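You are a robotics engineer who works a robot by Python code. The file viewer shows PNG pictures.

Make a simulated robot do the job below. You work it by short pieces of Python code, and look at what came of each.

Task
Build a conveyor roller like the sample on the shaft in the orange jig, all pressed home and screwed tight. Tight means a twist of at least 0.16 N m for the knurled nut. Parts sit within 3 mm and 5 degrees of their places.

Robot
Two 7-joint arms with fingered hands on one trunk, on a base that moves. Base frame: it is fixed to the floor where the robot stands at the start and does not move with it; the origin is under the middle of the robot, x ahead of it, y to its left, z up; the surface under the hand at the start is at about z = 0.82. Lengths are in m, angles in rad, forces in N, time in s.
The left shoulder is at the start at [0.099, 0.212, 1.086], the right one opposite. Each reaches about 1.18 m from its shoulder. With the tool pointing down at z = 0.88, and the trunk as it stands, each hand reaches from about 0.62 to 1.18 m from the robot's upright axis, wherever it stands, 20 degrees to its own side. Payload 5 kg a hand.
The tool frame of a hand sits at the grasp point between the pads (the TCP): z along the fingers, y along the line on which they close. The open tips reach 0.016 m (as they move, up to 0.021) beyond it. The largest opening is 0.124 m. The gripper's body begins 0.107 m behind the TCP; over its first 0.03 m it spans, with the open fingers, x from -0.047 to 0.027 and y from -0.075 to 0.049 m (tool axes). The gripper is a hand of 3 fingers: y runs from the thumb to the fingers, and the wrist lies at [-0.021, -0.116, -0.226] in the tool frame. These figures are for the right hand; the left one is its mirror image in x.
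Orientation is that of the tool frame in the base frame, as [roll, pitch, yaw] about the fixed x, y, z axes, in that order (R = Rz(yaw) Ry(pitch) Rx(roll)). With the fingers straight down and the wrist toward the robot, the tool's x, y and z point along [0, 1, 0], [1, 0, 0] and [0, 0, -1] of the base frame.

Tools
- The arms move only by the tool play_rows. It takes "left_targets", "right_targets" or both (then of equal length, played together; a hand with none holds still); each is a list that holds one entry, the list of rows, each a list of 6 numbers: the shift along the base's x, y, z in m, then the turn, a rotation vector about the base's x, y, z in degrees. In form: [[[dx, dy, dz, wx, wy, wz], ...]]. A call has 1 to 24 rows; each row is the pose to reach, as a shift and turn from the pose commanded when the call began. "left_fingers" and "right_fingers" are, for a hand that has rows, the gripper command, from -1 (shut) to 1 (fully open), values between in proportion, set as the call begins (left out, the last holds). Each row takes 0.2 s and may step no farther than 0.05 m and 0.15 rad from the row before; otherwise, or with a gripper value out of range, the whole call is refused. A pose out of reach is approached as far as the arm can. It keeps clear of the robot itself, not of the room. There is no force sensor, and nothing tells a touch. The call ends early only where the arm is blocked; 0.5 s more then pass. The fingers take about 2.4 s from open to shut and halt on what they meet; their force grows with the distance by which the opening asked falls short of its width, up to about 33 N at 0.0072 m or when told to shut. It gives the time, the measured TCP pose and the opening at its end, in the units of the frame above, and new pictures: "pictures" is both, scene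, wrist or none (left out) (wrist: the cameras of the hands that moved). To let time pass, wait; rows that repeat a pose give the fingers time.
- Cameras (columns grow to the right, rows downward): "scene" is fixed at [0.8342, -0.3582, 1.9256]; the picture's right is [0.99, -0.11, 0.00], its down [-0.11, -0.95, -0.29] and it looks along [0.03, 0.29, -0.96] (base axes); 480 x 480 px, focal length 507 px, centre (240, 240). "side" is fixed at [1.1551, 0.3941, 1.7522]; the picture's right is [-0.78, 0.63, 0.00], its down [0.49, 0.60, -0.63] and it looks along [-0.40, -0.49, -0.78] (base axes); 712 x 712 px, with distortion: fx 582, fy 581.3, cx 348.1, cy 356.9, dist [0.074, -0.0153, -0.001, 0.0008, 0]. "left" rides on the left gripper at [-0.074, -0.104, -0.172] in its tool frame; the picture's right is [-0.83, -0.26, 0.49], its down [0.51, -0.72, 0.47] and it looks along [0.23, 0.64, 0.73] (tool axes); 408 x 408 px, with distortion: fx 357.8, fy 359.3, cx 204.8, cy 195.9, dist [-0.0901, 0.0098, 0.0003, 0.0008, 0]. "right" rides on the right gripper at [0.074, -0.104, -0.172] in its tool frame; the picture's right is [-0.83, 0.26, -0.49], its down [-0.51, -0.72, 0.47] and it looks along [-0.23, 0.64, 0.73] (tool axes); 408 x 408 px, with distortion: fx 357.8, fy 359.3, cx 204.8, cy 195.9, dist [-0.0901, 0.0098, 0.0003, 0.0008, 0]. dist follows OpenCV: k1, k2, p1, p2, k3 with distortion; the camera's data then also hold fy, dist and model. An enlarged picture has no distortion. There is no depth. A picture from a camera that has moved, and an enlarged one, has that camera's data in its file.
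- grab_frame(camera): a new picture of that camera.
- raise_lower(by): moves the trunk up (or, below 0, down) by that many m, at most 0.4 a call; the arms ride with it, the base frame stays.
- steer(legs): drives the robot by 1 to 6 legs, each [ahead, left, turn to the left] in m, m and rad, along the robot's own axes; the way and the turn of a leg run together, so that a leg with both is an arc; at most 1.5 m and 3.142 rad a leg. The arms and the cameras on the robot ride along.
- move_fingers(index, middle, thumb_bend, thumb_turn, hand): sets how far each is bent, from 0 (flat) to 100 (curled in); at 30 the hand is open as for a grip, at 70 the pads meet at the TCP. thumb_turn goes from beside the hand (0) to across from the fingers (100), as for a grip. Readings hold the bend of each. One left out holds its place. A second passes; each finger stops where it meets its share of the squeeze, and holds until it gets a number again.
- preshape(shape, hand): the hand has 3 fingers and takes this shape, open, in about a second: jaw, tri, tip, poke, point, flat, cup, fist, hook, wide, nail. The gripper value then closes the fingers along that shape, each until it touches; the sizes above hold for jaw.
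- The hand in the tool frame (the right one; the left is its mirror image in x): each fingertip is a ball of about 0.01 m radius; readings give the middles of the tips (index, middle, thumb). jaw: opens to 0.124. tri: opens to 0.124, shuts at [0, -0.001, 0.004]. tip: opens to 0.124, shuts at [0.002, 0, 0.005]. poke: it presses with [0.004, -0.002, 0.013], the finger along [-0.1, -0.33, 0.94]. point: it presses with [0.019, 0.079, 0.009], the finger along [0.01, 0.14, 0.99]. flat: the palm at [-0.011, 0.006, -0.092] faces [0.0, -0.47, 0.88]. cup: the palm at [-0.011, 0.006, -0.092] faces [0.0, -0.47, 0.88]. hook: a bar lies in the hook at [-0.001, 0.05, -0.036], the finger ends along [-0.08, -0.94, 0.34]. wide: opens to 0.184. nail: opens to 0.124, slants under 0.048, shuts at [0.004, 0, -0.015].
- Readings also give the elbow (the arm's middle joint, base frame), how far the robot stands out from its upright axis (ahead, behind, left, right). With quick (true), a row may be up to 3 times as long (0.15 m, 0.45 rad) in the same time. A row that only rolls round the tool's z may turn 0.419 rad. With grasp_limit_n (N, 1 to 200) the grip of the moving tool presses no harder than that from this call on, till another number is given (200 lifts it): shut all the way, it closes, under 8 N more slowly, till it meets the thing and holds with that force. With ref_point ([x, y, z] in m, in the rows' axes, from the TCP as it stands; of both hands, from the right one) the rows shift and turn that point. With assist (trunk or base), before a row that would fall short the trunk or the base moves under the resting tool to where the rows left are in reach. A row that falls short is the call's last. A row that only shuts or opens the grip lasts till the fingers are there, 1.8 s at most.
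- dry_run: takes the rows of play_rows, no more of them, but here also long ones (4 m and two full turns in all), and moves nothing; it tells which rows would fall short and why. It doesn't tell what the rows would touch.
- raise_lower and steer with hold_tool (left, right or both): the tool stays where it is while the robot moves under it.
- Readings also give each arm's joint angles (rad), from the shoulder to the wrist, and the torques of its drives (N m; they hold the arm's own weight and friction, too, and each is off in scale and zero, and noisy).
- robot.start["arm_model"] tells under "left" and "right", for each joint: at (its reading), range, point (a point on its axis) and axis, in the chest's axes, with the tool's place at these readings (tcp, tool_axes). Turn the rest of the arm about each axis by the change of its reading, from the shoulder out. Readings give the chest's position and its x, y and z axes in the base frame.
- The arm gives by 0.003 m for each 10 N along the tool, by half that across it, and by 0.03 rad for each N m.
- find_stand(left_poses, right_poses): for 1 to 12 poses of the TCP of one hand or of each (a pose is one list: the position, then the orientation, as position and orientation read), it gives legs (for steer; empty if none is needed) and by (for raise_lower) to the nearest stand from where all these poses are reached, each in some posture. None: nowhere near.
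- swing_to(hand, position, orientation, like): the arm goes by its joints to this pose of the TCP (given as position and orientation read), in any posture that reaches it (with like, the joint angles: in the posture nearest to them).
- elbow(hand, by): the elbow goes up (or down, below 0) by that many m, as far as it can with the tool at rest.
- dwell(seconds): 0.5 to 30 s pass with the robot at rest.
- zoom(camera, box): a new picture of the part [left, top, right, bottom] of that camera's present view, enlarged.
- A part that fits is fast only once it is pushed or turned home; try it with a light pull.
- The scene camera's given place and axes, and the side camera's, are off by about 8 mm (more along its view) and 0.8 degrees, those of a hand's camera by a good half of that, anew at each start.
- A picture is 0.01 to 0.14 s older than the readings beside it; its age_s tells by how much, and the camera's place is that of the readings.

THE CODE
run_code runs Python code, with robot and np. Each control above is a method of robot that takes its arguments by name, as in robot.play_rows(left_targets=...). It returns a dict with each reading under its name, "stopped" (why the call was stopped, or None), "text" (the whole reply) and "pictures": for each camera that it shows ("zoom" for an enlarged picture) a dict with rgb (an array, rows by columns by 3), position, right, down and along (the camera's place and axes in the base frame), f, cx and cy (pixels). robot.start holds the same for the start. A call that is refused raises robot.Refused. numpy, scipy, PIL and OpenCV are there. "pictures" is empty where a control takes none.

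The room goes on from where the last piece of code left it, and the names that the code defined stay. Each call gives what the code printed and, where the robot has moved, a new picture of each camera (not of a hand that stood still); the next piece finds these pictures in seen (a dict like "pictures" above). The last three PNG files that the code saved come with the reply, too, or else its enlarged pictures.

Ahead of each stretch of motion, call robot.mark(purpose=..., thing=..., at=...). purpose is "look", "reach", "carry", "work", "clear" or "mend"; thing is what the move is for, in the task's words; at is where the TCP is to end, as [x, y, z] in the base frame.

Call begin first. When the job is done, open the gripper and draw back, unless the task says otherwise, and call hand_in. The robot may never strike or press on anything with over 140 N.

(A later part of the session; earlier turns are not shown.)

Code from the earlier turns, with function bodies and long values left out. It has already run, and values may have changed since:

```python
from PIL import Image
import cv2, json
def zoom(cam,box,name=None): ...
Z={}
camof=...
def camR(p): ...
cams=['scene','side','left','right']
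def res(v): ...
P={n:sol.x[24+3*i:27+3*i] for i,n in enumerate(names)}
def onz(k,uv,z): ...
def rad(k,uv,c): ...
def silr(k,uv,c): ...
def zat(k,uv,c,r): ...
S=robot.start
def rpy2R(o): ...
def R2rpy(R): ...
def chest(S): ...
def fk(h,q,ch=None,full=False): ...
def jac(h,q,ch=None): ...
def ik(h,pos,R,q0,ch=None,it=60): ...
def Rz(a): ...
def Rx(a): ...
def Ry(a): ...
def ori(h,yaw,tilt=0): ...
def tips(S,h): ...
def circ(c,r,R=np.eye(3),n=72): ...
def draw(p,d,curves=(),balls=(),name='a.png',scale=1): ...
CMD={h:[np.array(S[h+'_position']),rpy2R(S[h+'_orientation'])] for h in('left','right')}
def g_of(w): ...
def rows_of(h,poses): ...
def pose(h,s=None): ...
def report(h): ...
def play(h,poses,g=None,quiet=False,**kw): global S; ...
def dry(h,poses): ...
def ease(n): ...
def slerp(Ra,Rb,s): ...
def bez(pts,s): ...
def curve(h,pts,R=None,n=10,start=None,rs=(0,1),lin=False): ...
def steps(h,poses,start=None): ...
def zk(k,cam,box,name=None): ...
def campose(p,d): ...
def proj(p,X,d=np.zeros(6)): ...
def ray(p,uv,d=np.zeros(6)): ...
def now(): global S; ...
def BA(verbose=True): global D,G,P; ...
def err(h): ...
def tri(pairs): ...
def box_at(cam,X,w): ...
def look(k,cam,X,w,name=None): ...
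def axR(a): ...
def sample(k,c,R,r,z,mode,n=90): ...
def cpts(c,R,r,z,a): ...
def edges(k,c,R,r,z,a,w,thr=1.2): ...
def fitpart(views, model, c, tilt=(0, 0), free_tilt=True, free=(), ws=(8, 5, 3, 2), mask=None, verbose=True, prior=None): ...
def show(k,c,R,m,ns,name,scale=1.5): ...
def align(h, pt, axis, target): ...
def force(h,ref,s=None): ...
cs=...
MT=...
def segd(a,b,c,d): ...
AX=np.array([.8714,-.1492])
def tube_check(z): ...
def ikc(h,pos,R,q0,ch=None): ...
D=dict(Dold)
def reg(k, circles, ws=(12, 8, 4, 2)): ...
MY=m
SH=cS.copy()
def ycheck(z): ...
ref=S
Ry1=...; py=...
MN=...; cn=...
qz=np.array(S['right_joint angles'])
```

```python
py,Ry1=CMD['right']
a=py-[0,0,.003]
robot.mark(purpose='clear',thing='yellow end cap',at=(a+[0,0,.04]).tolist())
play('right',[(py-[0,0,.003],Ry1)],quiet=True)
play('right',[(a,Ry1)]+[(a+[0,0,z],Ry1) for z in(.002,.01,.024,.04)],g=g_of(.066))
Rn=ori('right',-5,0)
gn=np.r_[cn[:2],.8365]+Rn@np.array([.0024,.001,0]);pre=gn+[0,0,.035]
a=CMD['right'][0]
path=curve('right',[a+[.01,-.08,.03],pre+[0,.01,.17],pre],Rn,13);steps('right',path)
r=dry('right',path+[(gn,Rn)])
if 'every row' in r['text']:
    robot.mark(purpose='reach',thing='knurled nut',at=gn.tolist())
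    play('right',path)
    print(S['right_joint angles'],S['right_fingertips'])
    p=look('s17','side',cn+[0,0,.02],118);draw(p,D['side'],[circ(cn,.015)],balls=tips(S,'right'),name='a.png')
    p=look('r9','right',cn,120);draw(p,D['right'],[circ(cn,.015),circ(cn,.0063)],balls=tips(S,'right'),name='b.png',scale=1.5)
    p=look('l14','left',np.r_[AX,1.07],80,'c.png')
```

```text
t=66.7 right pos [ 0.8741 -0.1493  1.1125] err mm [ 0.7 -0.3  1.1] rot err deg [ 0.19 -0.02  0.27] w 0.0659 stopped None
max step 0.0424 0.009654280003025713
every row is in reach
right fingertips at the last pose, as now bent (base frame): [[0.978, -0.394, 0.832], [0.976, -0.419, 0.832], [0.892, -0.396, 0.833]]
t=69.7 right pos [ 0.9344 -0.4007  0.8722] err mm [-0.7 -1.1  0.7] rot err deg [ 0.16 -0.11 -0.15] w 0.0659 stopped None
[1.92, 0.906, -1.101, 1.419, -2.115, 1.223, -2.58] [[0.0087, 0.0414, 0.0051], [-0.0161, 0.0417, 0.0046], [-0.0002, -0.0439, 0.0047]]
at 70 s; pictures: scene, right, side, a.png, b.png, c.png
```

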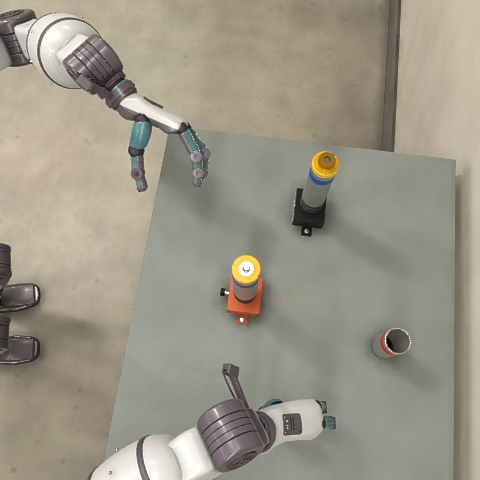

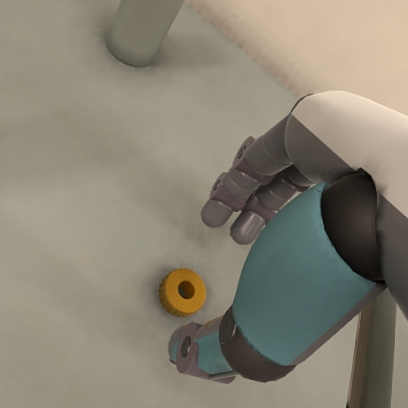

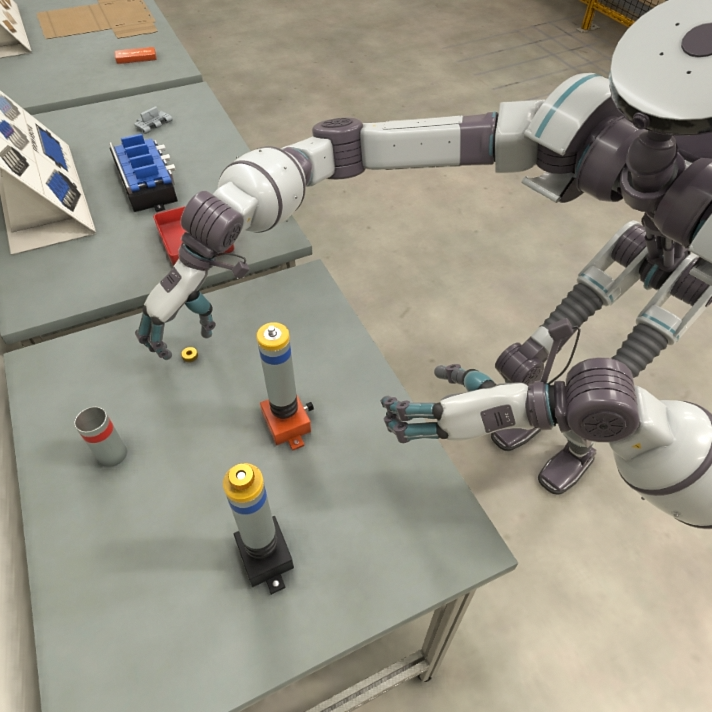

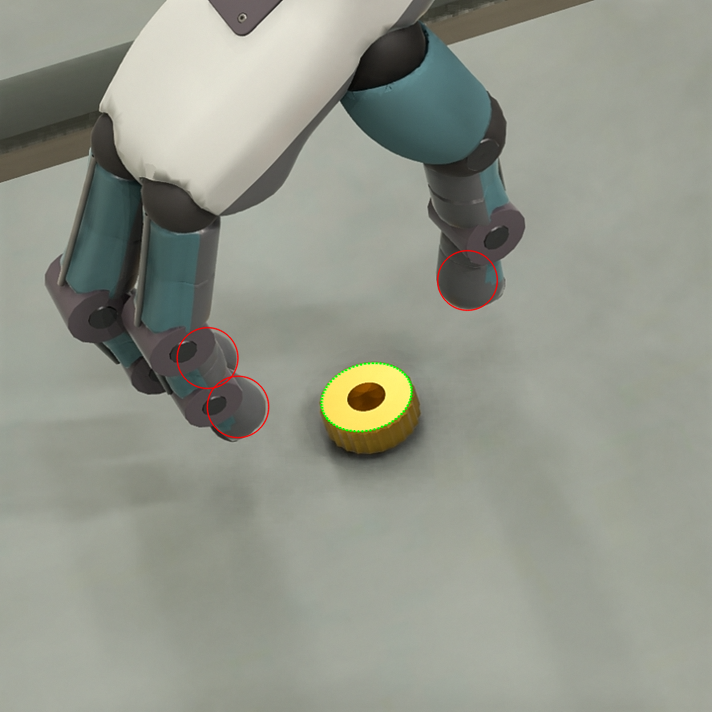

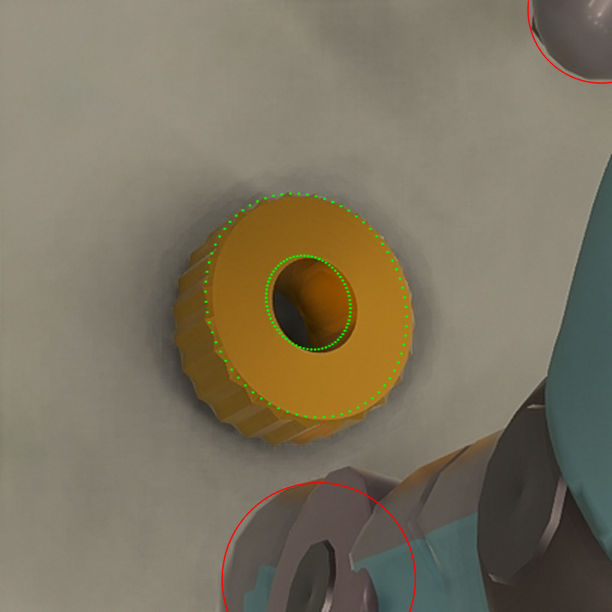

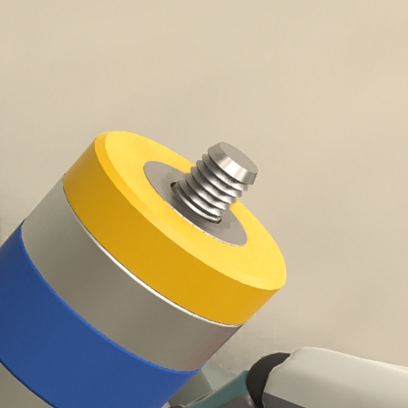

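```python
gn=np.r_[cn[:2],.8363]+Rn@np.array([.0017,.001,0])
play('right',curve('right',[gn-err('right')],Rn,4))
play('right',[CMD['right']]*2,g=-1)
print(S['right_fingertips'])
look('r9','right',cn,100,'a.png');look('s17','side',cn,100,'b.png');look('l15','left',np.r_[cs[:2],1.06],68,'c.png')
c,R,_=fitpart({'s17':list(MN),'r9':list(MN)},MN,cn,ws=(12,8,4,2))
p,Rm=pose('right');print('in tool',Rm.T@(c-p))
look('s18','side',np.r_[AX,1.06],100);look('c14','scene',np.r_[AX,1.06],80)
fitpart({'s18':['hole','steel','ch','fl'],'c14':['steel','ch','fl']},MY,np.r_[AX,1.0717],ws=(4,3,2))
_=fitpart({'s18':['b1','b2'],'c14':['b1','b2']},MT,np.r_[AX,1.0592],free_tilt=False,ws=(4,3,2))
```

```text
t=70.8 right pos [ 0.9356 -0.3976  0.8357] err mm [-0.1  1.5  0.1] rot err deg [ 0.05 -0.1  -0.14] w 0.0658 stopped None
t=73.1 right pos [ 0.9357 -0.3975  0.8356] err mm [-0.   1.6 -0. ] rot err deg [ 0.05 -0.1  -0.14] w 0.0206 stopped None
[[0.0073, 0.0149, 0.0051], [-0.0149, 0.0178, 0.0048], [0.0002, -0.025, 0.0029]]
c [ 0.9331 -0.4024  0.8364] axis [ 0.028  -0.0022  0.9996] n 216 med 0.15 sd [0.     0.0001 0.0001 0.0046 0.0079] {}
in tool [-0.0051 -0.0022 -0.0008]
c [ 0.8712 -0.1485  1.0717] axis [0.0242 0.0027 0.9997] n 346 med 0.43 sd [0.     0.     0.0001 0.0045 0.0059] {}
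c [ 0.8714 -0.1485  1.0593] axis [0. 0. 1.] n 155 med 0.29 sd [0.0001 0.0001 0.0001 0.1    0.1   ] {}
at 73 s; pictures: scene, right, side, a.png, b.png, c.png
```

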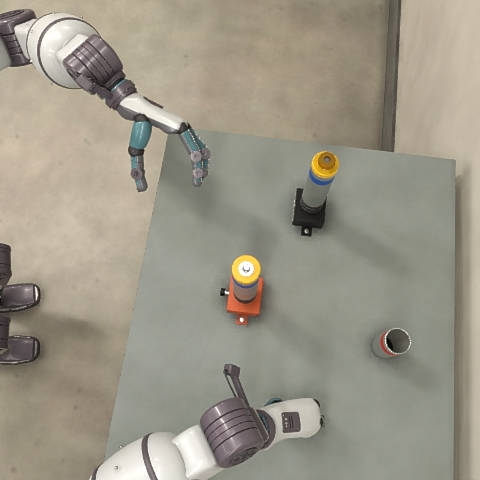

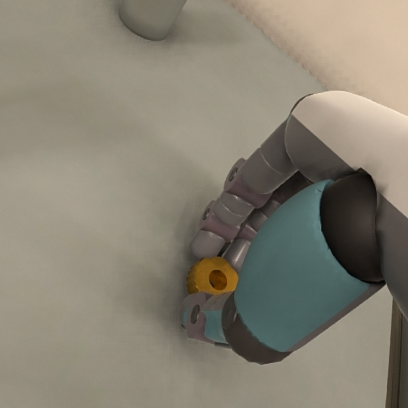

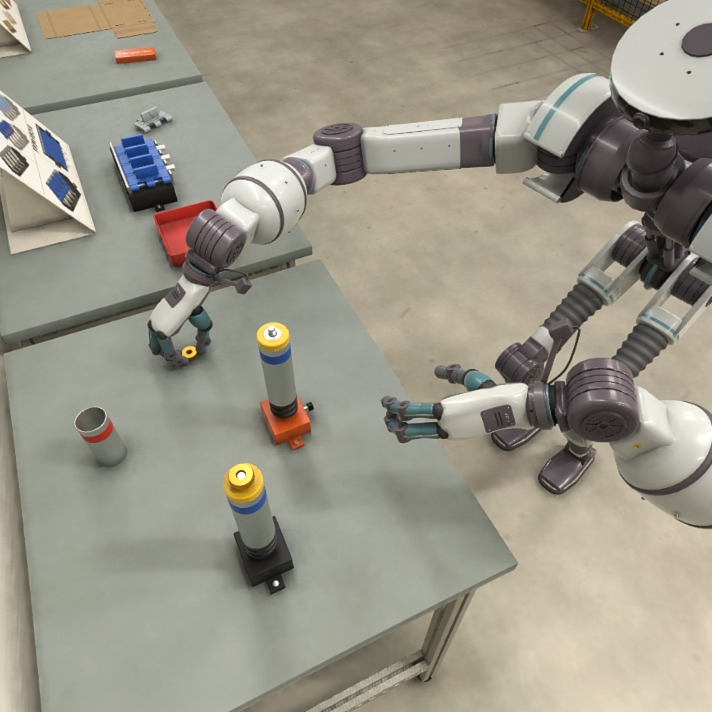

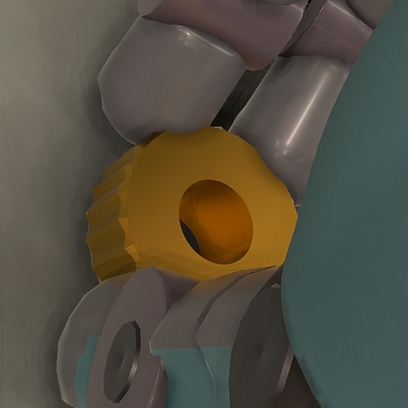

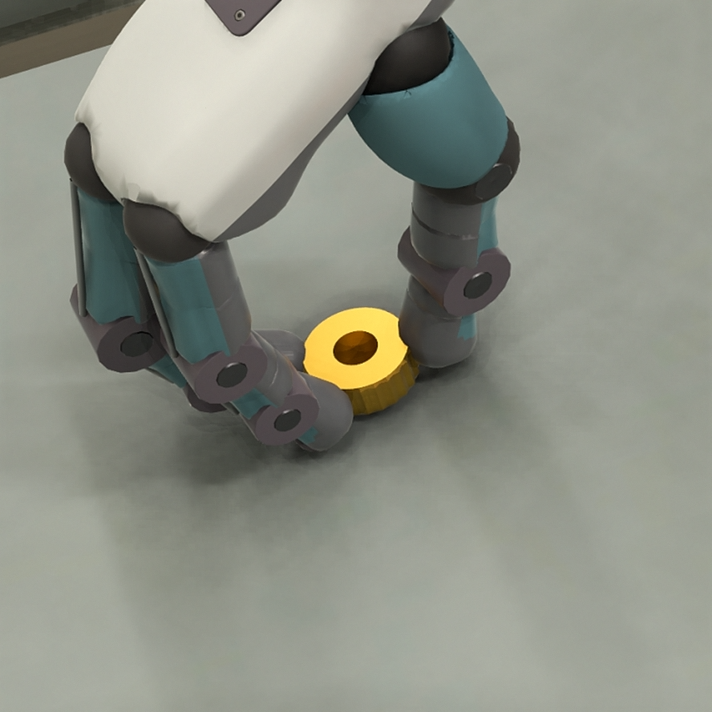

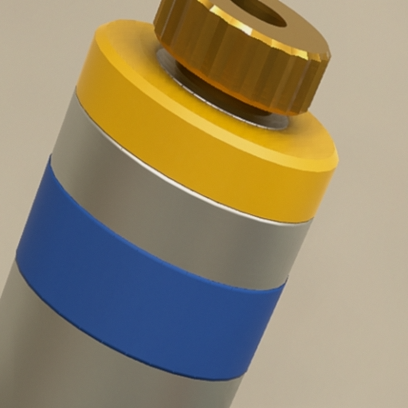

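```python
off=Rm.T@(c-p);Rs=Rz(27)@CMD['right'][1]
pn=SH+[0,0,.015+.009]-Rs@off
p0=CMD['right'][0]
path=curve('right',[p0+[0,0,.2],[.91,-.33,1.19],pn+[0,0,.05],pn],Rs,17,rs=(.2,.95));steps('right',path)
for q in path: print(q[0],np.linalg.norm(q[0][:2]-AX).round(3))
def turn_poses(p,R,angs,dzs,ax=None):
    ax=np.r_[SH[:2] if ax is None else ax,0]
    return [(ax+Rz(a)@(p-ax)+[0,0,dz],Rz(a)@R) for a,dz in zip(angs,dzs)]
r=dry('right',path+turn_poses(pn,Rs,-np.linspace(20,135,7),[-.012]*7))
```

```text
max step 0.04 0.051669718106310256
[ 0.9357 -0.399   0.8471] 0.258
[ 0.9355 -0.3986  0.8643] 0.257
[ 0.9351 -0.3973  0.8869] 0.256
[ 0.9342 -0.3946  0.9143] 0.253
[ 0.9326 -0.3897  0.9457] 0.248
[ 0.9301 -0.3817  0.9801] 0.24
[ 0.9265 -0.3696  1.0158] 0.227
[ 0.9216 -0.3525  1.051 ] 0.209
[ 0.9154 -0.3297  1.0833] 0.186
[ 0.9081 -0.3016  1.1101] 0.157
[ 0.9003 -0.2698  1.1291] 0.124
[ 0.8925 -0.237   1.1396] 0.09
[ 0.8853 -0.2062  1.1422] 0.059
[ 0.8794 -0.1796  1.1384] 0.031
[ 0.875  -0.1592  1.1298] 0.011
[ 0.8724 -0.1469  1.1182] 0.002
[ 0.8717 -0.1436  1.1074] 0.006
every row is in reach
right fingertips at the last pose, as now bent (base frame): [[0.877, -0.17, 1.091], [0.855, -0.164, 1.091], [0.885, -0.13, 1.093]]
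at 73 s; pictures: scene, side
```

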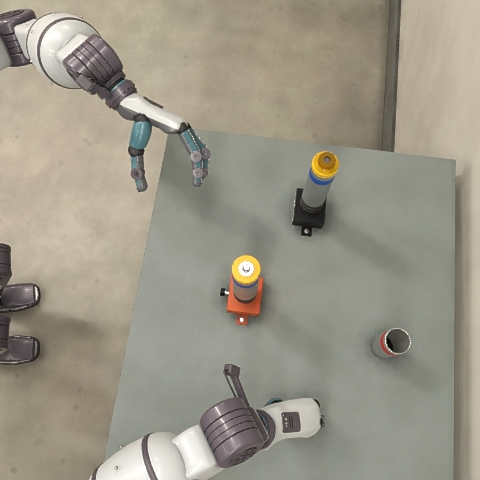

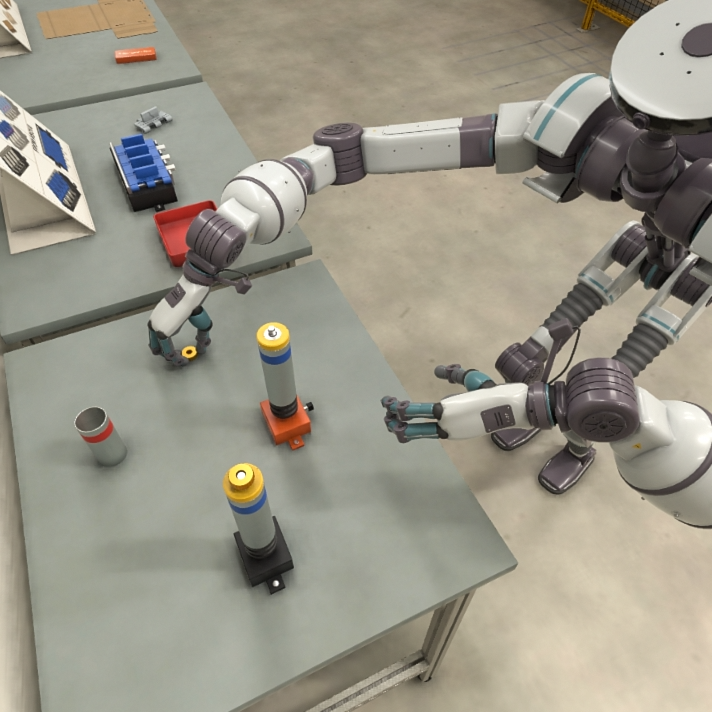

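```python
robot.mark(purpose='carry',thing='knurled nut',at=(pn-[0,0,.01]).tolist())
play('right',path+[path[-1]])
print(S['right_fingertips'],S['right_joint angles'])
X=np.r_[AX,1.095]
look('r9','right',X+[0,0,.01],100,'a.png');look('s17','side',X,118,'b.png');look('l14','left',X-[0,0,.012],80,'c.png')
```

```text
t=76.9 right pos [ 0.8727 -0.1442  1.1077] err mm [ 1.  -0.6  0.3] rot err deg [-0.18 -0.17 -0.1 ] w 0.0001 stopped None
[[0.0103, 0.0036, 0.0054], [-0.0147, 0.0025, 0.0024], [-0.001, -0.0042, 0.0022]] [2.21, 0.641, -1.035, 1.518, -1.885, 1.525, -2.728]
at 77 s; pictures: scene, right, side, a.png, b.png, c.png
```

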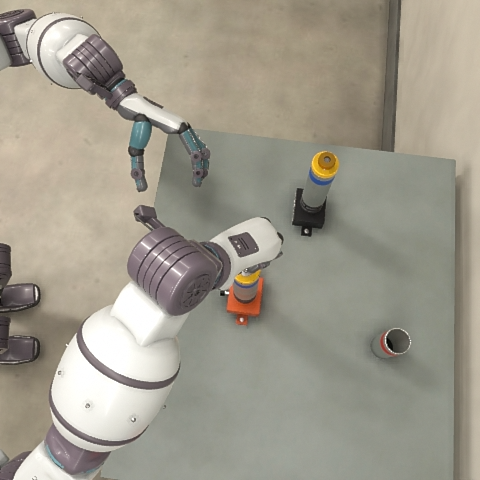

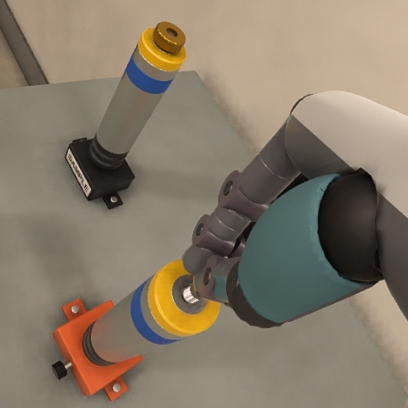

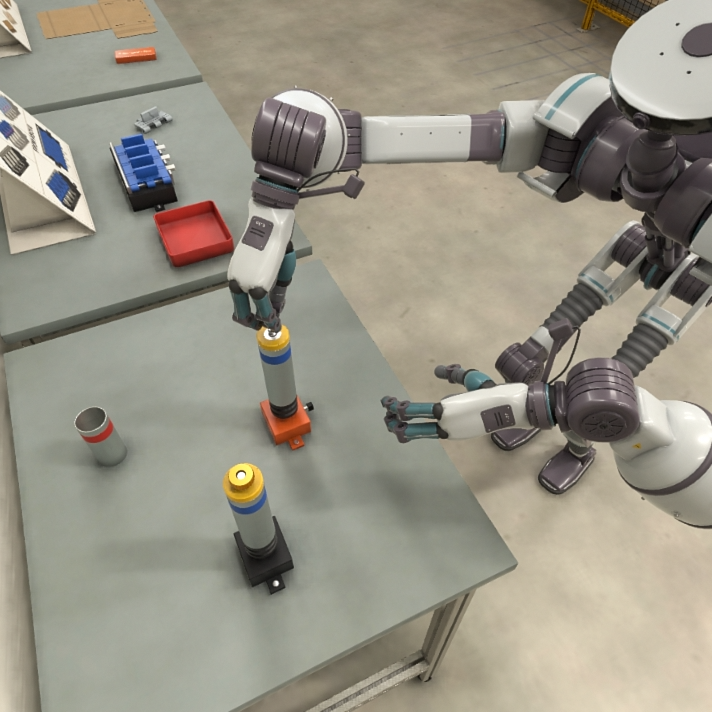

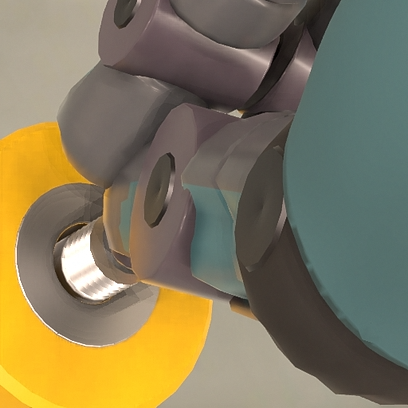

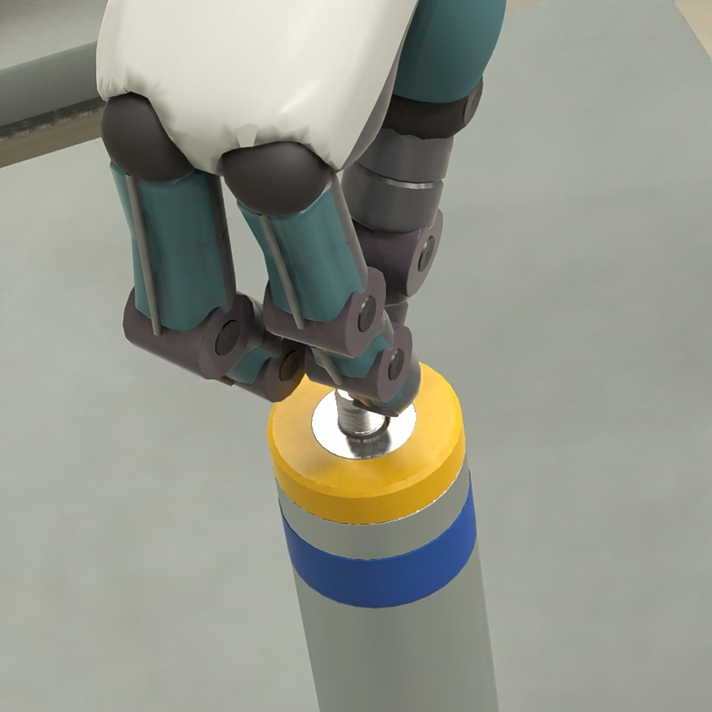

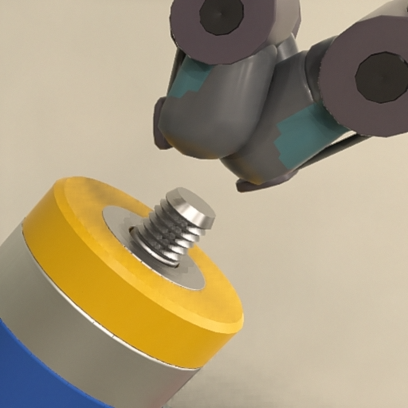

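```python
for cam,nm in(('scene','a.png'),('side','b.png'),('left','c.png')):
    p=robot.grab_frame(camera=cam)['pictures'][cam];Z['f'+cam]=p;camof['f'+cam]=cam
    im=p['rgb'];Image.fromarray(im).resize((1100,1100),Image.LANCZOS).save(nm)
    hsv=cv2.cvtColor(im,cv2.COLOR_RGB2HSV);m=((hsv[...,0]>13)&(hsv[...,0]<30)&(hsv[...,1]>140)).astype(np.uint8)
    n,lab,st,ce=cv2.connectedComponentsWithStats(m);print(cam,[(ce[i].round(0).tolist(),int(st[i,4])) for i in range(1,n) if st[i,4]>3])
print(S['text'])
```

```text
scene [([325.0, 165.0], 514), ([248.0, 278.0], 178)]
side [([603.0, 14.0], 729), ([648.0, 2.0], 4), ([260.0, 327.0], 9), ([276.0, 342.0], 327), ([637.0, 446.0], 15), ([243.0, 485.0], 987)]
left [([156.0, 17.0], 1097), ([341.0, 156.0], 751)]
time: 76.9
left_position: [0.7458, 0.0493, 1.029]
left_orientation: [-3.131, 1.027, 1.577]
left_gripper_width: 0.0834
left_shape: jaw
left_bend: [43.0, 43.0, 44.0, 99.0]
left_fingertips: [[-0.0083, 0.0521, 0.005], [0.0154, 0.0507, 0.0035], [-0.0001, -0.0539, 0.0034]]
left_joint angles: [1.518, 0.792, -0.585, 2.063, 1.21, -1.028, 1.33]
left_joint torques: [39.54, 9.63, 15.56, 2.23, -0.35, 1.35, -0.15]
left_elbow: [0.3875, 0.5397, 0.8892]
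right_position: [0.8727, -0.1442, 1.1077]
right_orientation: [3.14, 0.004, 1.953]
right_gripper_width: 0.0001
right_shape: jaw
right_bend: [71.0, 72.0, 71.0, 100.0]
right_fingertips: [[0.0103, 0.0036, 0.0054], [-0.0147, 0.0025, 0.0024], [-0.001, -0.0042, 0.0022]]
right_joint angles: [2.21, 0.641, -1.035, 1.518, -1.885, 1.525, -2.728]
right_joint torques: [43.4, 1.02, 16.59, 1.65, -0.03, -1.38, 0.25]
right_elbow: [0.5014, -0.4755, 1.1072]
right joints allow a turn about the tool's z of: [2.443, -0.175]
trunk travel left (down, up): [-0.275, 0.288]
robot x, y, heading: [-0.0001, -0.0012, 0.0]
stands out: [0.935, 0.297, 0.634, 0.57]
chest position: [0.084, -0.0002, 1.0968]
chest axes: [[0.807, 0.0001, -0.5906], [0.0001, 1.0, 0.0002], [0.5906, -0.0002, 0.807]]
at 78 s; pictures: a.png, b.png, c.png
```

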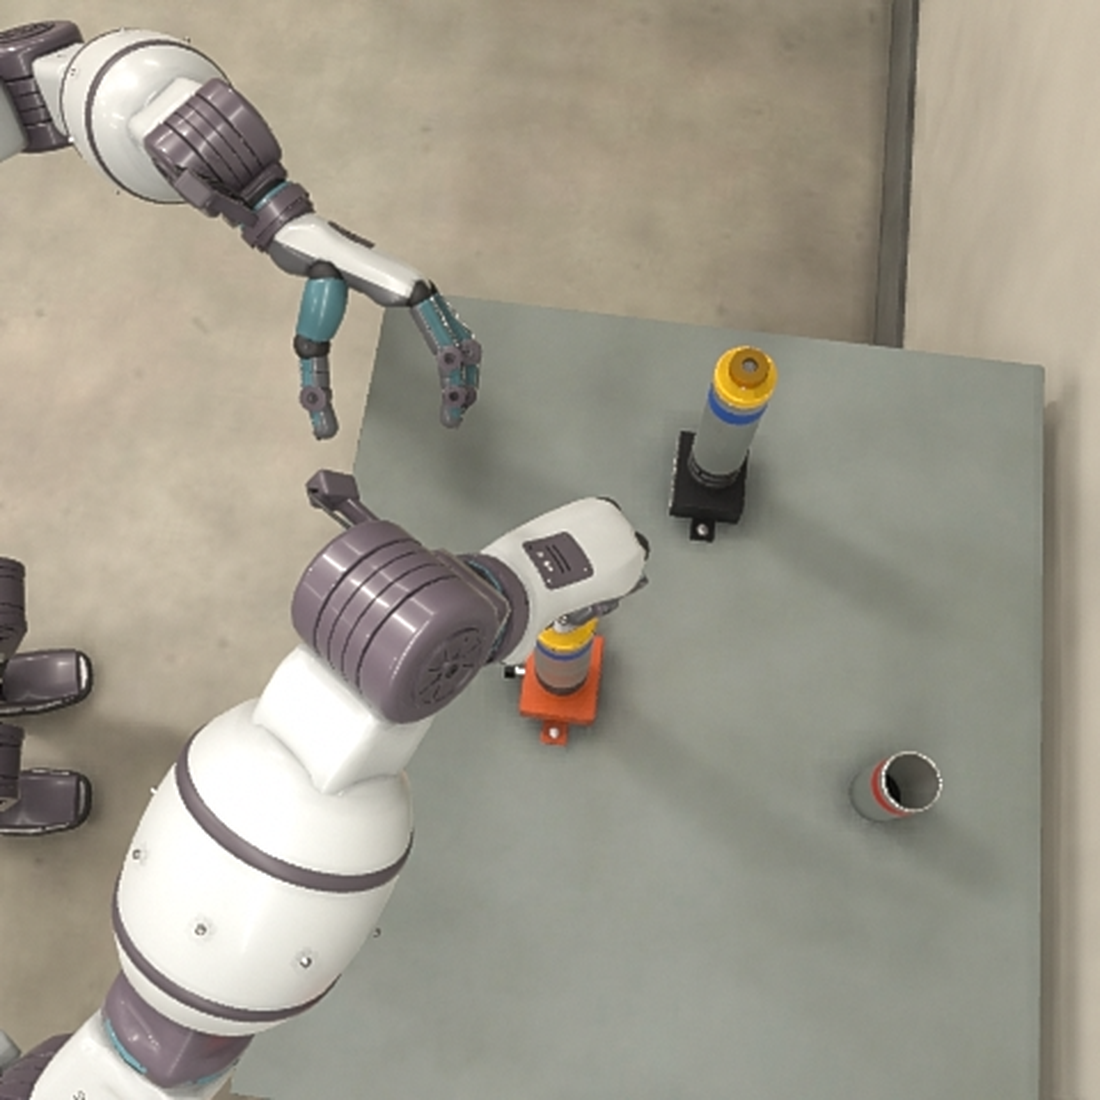

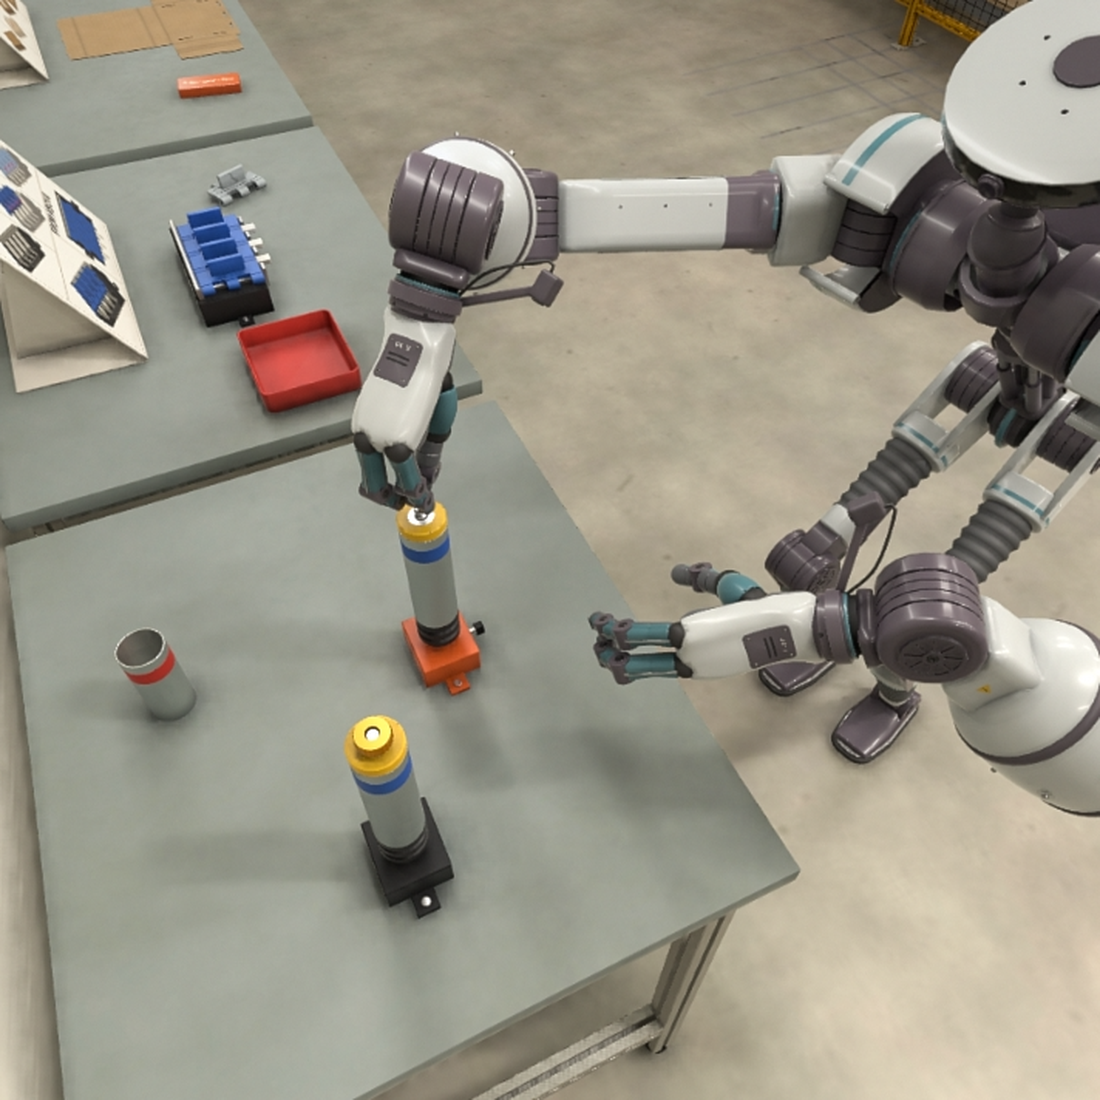

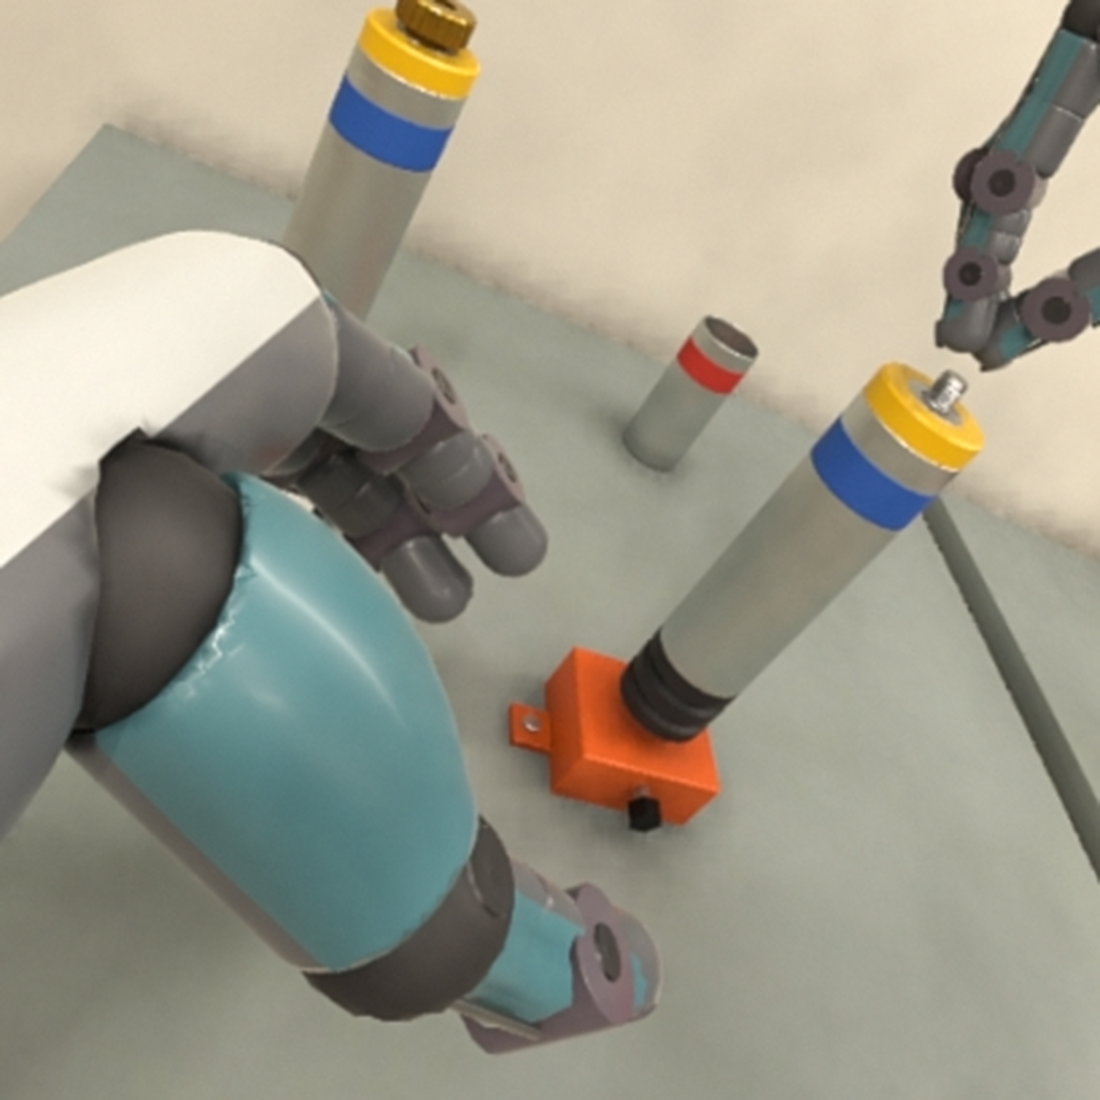

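```python
def scan(cam,n,tile):
    out=[]
    for t in range(0,n,tile):
        for l in range(0,n,tile):
            box=[min(l,n-tile),min(t,n-tile)];box+=[box[0]+tile,box[1]+tile]
            p=robot.zoom(camera=cam,box=box)['pictures']['zoom'];im=p['rgb']
            hsv=cv2.cvtColor(im,cv2.COLOR_RGB2HSV);m=((hsv[...,0]>13)&(hsv[...,0]<32)&(hsv[...,1]>130)&(hsv[...,2]>30)).astype(np.uint8)
            k,lab,st,ce=cv2.connectedComponentsWithStats(m)
            for i in range(1,k):
                if st[i,4]>12: out.append(((np.array(box[:2])+ce[i]*tile/im.shape[0]).round(0).tolist(),int(st[i,4])))
    print(cam,out)
scan('side',712,178);scan('scene',480,160);scan('left',408,204);scan('right',408,204)
zoom('side',[0,240,340,420],'a.png');zoom('side',[300,60,600,360],'b.png');zoom('side',[0,0,300,300],'c.png')
```

```text
side [([131.0, 2.0], 40), ([110.0, 5.0], 43), ([142.0, 21.0], 47), ([120.0, 25.0], 47), ([92.0, 33.0], 16), ([88.0, 33.0], 16), ([141.0, 34.0], 15), ([136.0, 35.0], 16), ([77.0, 35.0], 16), ([132.0, 36.0], 15), ([70.0, 37.0], 14), ([128.0, 36.0], 14), ([601.0, 15.0], 10112), ([650.0, 1.0], 15), ([648.0, 7.0], 14), ([273.0, 340.0], 7166), ([243.0, 484.0], 17297), ([638.0, 446.0], 442)]
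scene [([317.0, 157.0], 323), ([328.0, 156.0], 994), ([316.0, 167.0], 1003), ([248.0, 278.0], 1682), ([329.0, 168.0], 2591)]
left [([158.0, 23.0], 4650), ([336.0, 157.0], 3074)]
right [([165.0, 53.0], 6649), ([174.0, 297.0], 8044), ([186.0, 281.0], 24), ([185.0, 294.0], 16), ([210.0, 307.0], 1237), ([226.0, 299.0], 22)]
at 78 s; pictures: a.png, b.png, c.png
```

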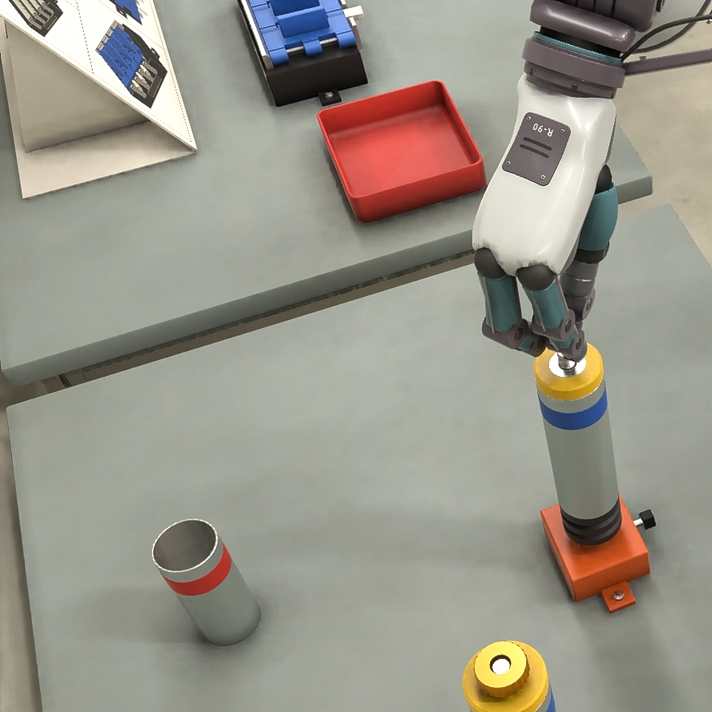

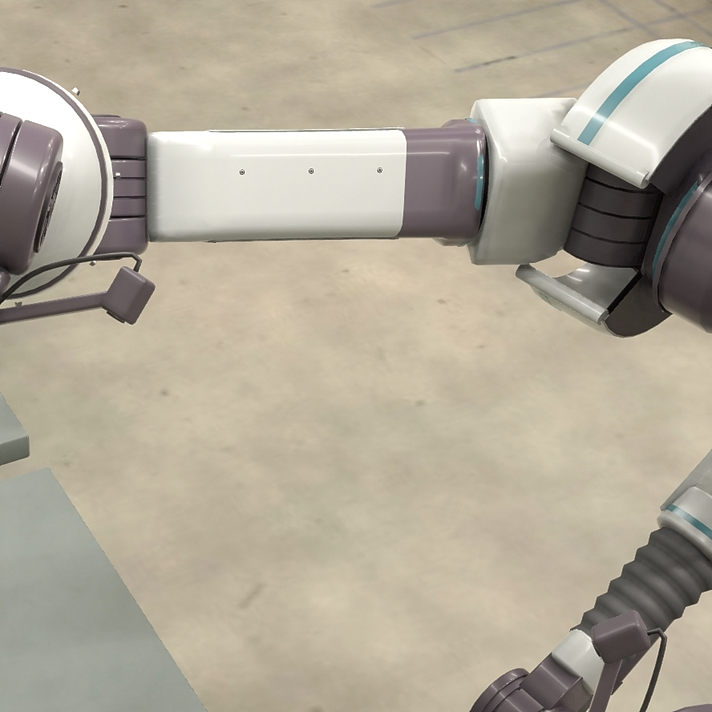

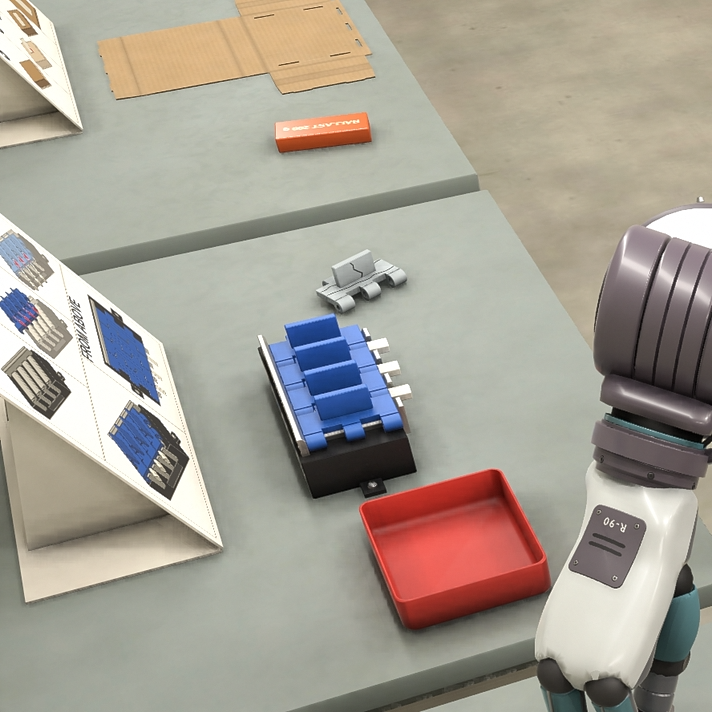

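```python
for cam in cams: Z['f'+cam]=robot.grab_frame(camera=cam)['pictures'][cam];camof['f'+cam]=cam
def ortho(k,z,x0,x1,y0,y1,res=.002):
    xs=np.arange(x0,x1,res);ys=np.arange(y1,y0,-res);Xg,Yg=np.meshgrid(xs,ys);Pw=np.c_[Xg.ravel(),Yg.ravel(),np.full(Xg.size,z)]
    u=proj(Z[k],Pw,D[camof[k]]);o,Rc=campose(Z[k],D[camof[k]]);q=(Pw-o)@Rc
    bad=(q[:,2]<.02)|(np.hypot(q[:,0],q[:,1])>1.0*q[:,2]);u[bad]=-10
    return cv2.remap(Z[k]['rgb'],u[:,0].reshape(Xg.shape).astype(np.float32),u[:,1].reshape(Xg.shape).astype(np.float32),cv2.INTER_LINEAR)
ims=[ortho('f'+c,.825,.5,1.45,-.8,.35) for c in cams]
Image.fromarray(np.vstack([np.hstack(ims[:2]),np.hstack(ims[2:])])).save('a.png')
for uv in [(318,261),(5,354),(517,565)]: print('corner',onz('fside',uv,.82))
for uv in [(311,246),(3,335)]: print('neighbour top edge',onz('fside',uv,.82),onz('fside',uv,.86))
zoom('side',[215,215,335,335],'b.png');zoom('scene',[100,380,200,480],'c.png')
```

```text
corner [ 0.5535 -0.4755  0.82  ]
corner [ 1.2197 -0.6422  0.82  ]
corner [0.7391 0.2971 0.82  ]
neighbour top edge [ 0.5342 -0.5297  0.82  ] [ 0.5609 -0.4897  0.86  ]
neighbour top edge [ 1.2054 -0.6966  0.82  ] [ 1.2031 -0.6495  0.86  ]
at 78 s; pictures: a.png, b.png, c.png
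```

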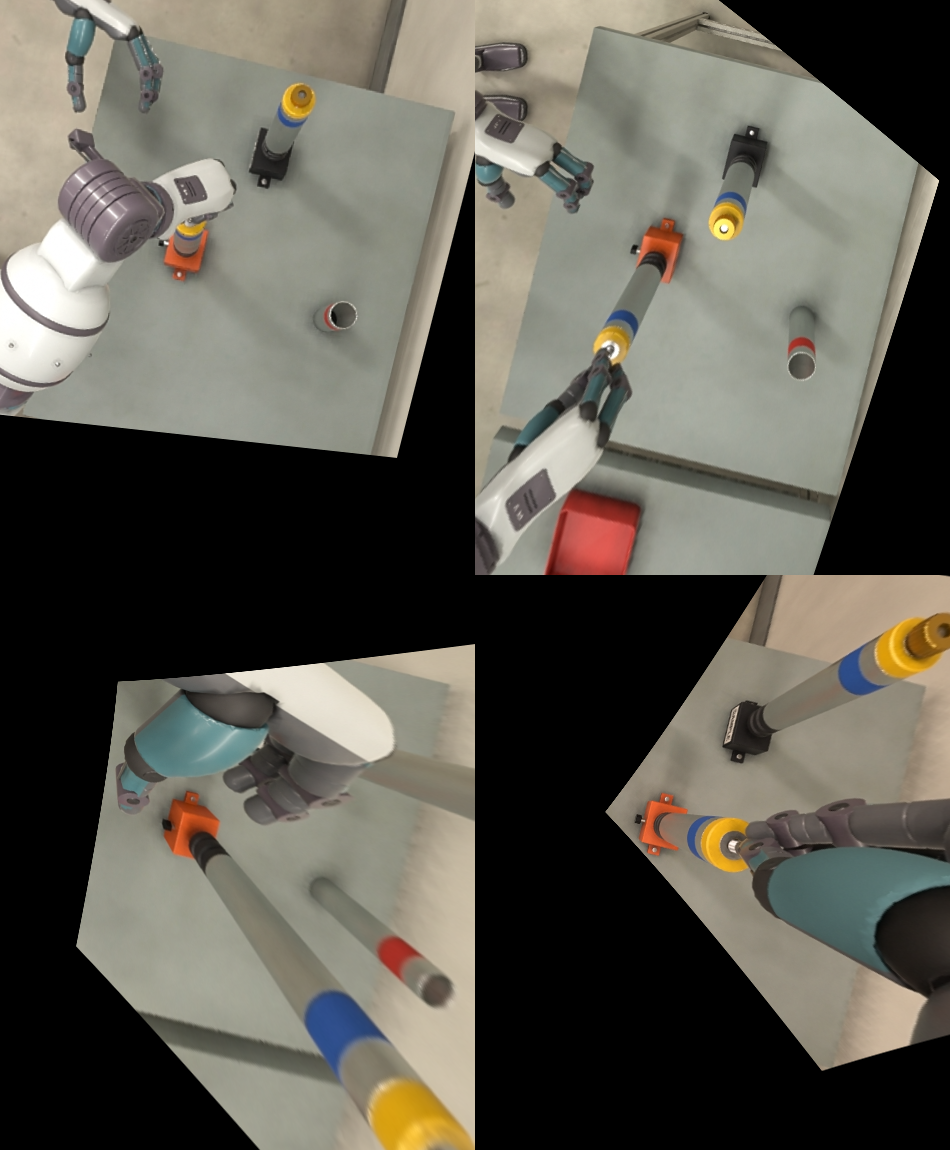

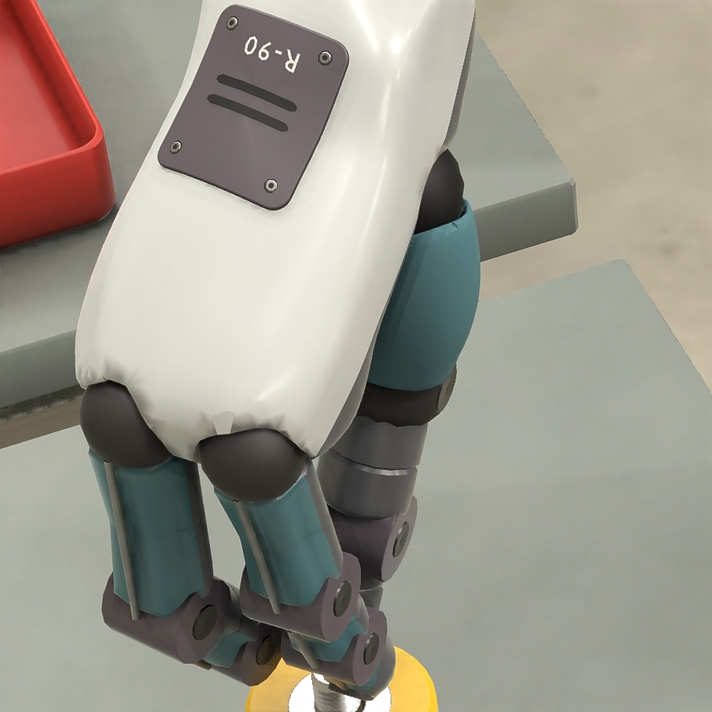

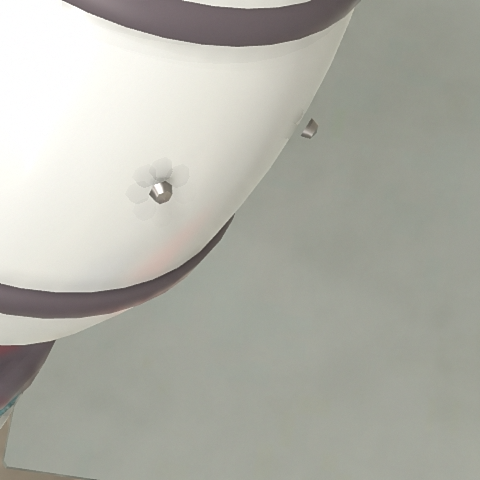

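```python
Rl=ori('right',-10,0);a=CMD['right'][0];t=np.array([.50,-.56,1.0])
path=curve('right',[a+[0,-.02,.05],[.68,-.45,1.12],t],Rl,16);steps('right',path)
r=dry('right',path+[(np.array([.40,-.60,.9]),Rl),(np.array([.38,-.60,.75]),Rl),(np.array([.38,-.60,.55]),Rl)])
if 'every row' in r['text']:
    robot.mark(purpose='mend',thing='knurled nut (lost; look for it)',at=t.tolist())
    play('right',path,g=g_of(.066))
    print(S['right_joint angles'],S['right_elbow'])
    scan('side',712,178);scan('right',408,136)
```

```text
max step 0.0514 0.04860762224108914
every row is in reach
right fingertips at the last pose, as now bent (base frame): [[0.386, -0.591, 0.546], [0.381, -0.616, 0.547], [0.376, -0.601, 0.548]]
Traceback (most recent call last):
  File "code49", line 7, in <module>
    play('right',path,g=g_of(.066))
    ~~~~^^^^^^^^^^^^^^^^^^^^^^^^^^^
  File "code11", line 18, in play
    S=robot.play_rows(**a,**kw);LOG.append(S);CMD[h]=[np.array(ch[-1][0]),ch[-1][1]]
Refused: row 8 steps farther than a row can; nothing moved
at 78 s; pictures: scene, side
```

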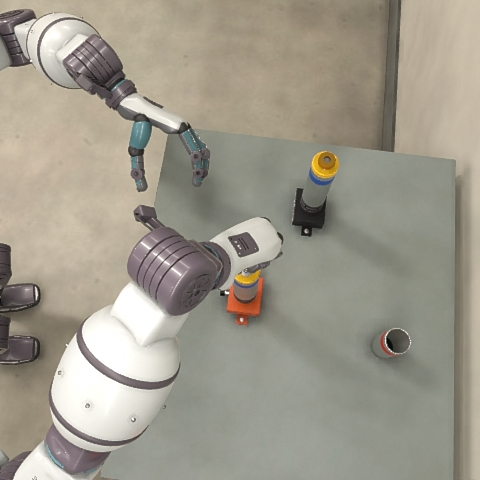

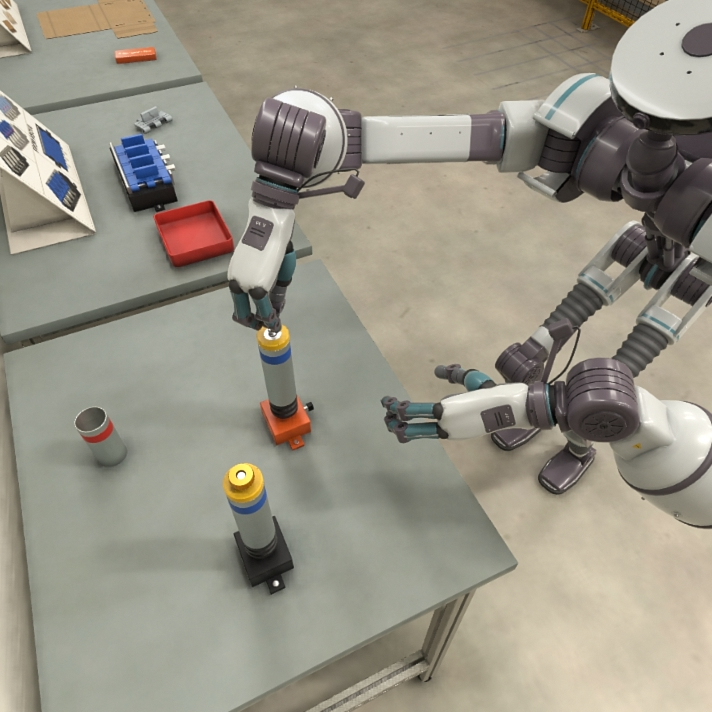

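```python
path=curve('right',[a+[0,-.02,.05],[.68,-.45,1.12],t],Rl,18);steps('right',path)
play('right',path,g=g_of(.066))
print(S['right_joint angles'],S['right_elbow'])
scan('side',712,178);scan('right',408,136)
zoom('side',[200,170,360,330],'a.png');zoom('right',[0,0,300,300],'b.png');zoom('right',[0,200,208,408],'c.png')
```

```text
max step 0.0458 0.043252626009514544
t=81.9 right pos [ 0.4998 -0.5612  0.9976] err mm [-0.2 -1.2 -2.4] rot err deg [ 0.07 -0.28  0.04] w 0.0656 stopped None
[1.967, 1.948, -1.065, 2.232, -1.644, 1.173, -2.601] [-0.0382, -0.6694, 1.1384]
side [([131.0, 2.0], 39), ([110.0, 5.0], 43), ([142.0, 21.0], 47), ([120.0, 25.0], 47), ([88.0, 33.0], 16), ([81.0, 35.0], 18), ([136.0, 35.0], 16), ([132.0, 36.0], 15), ([128.0, 37.0], 13), ([51.0, 40.0], 18), ([381.0, 50.0], 66), ([601.0, 15.0], 10052), ([650.0, 1.0], 15), ([648.0, 7.0], 15), ([273.0, 338.0], 8167), ([243.0, 484.0], 17338), ([639.0, 445.0], 444)]
right [([83.0, 236.0], 568)]
at 82 s; pictures: scene, right, side, a.png, b.png, c.png
```

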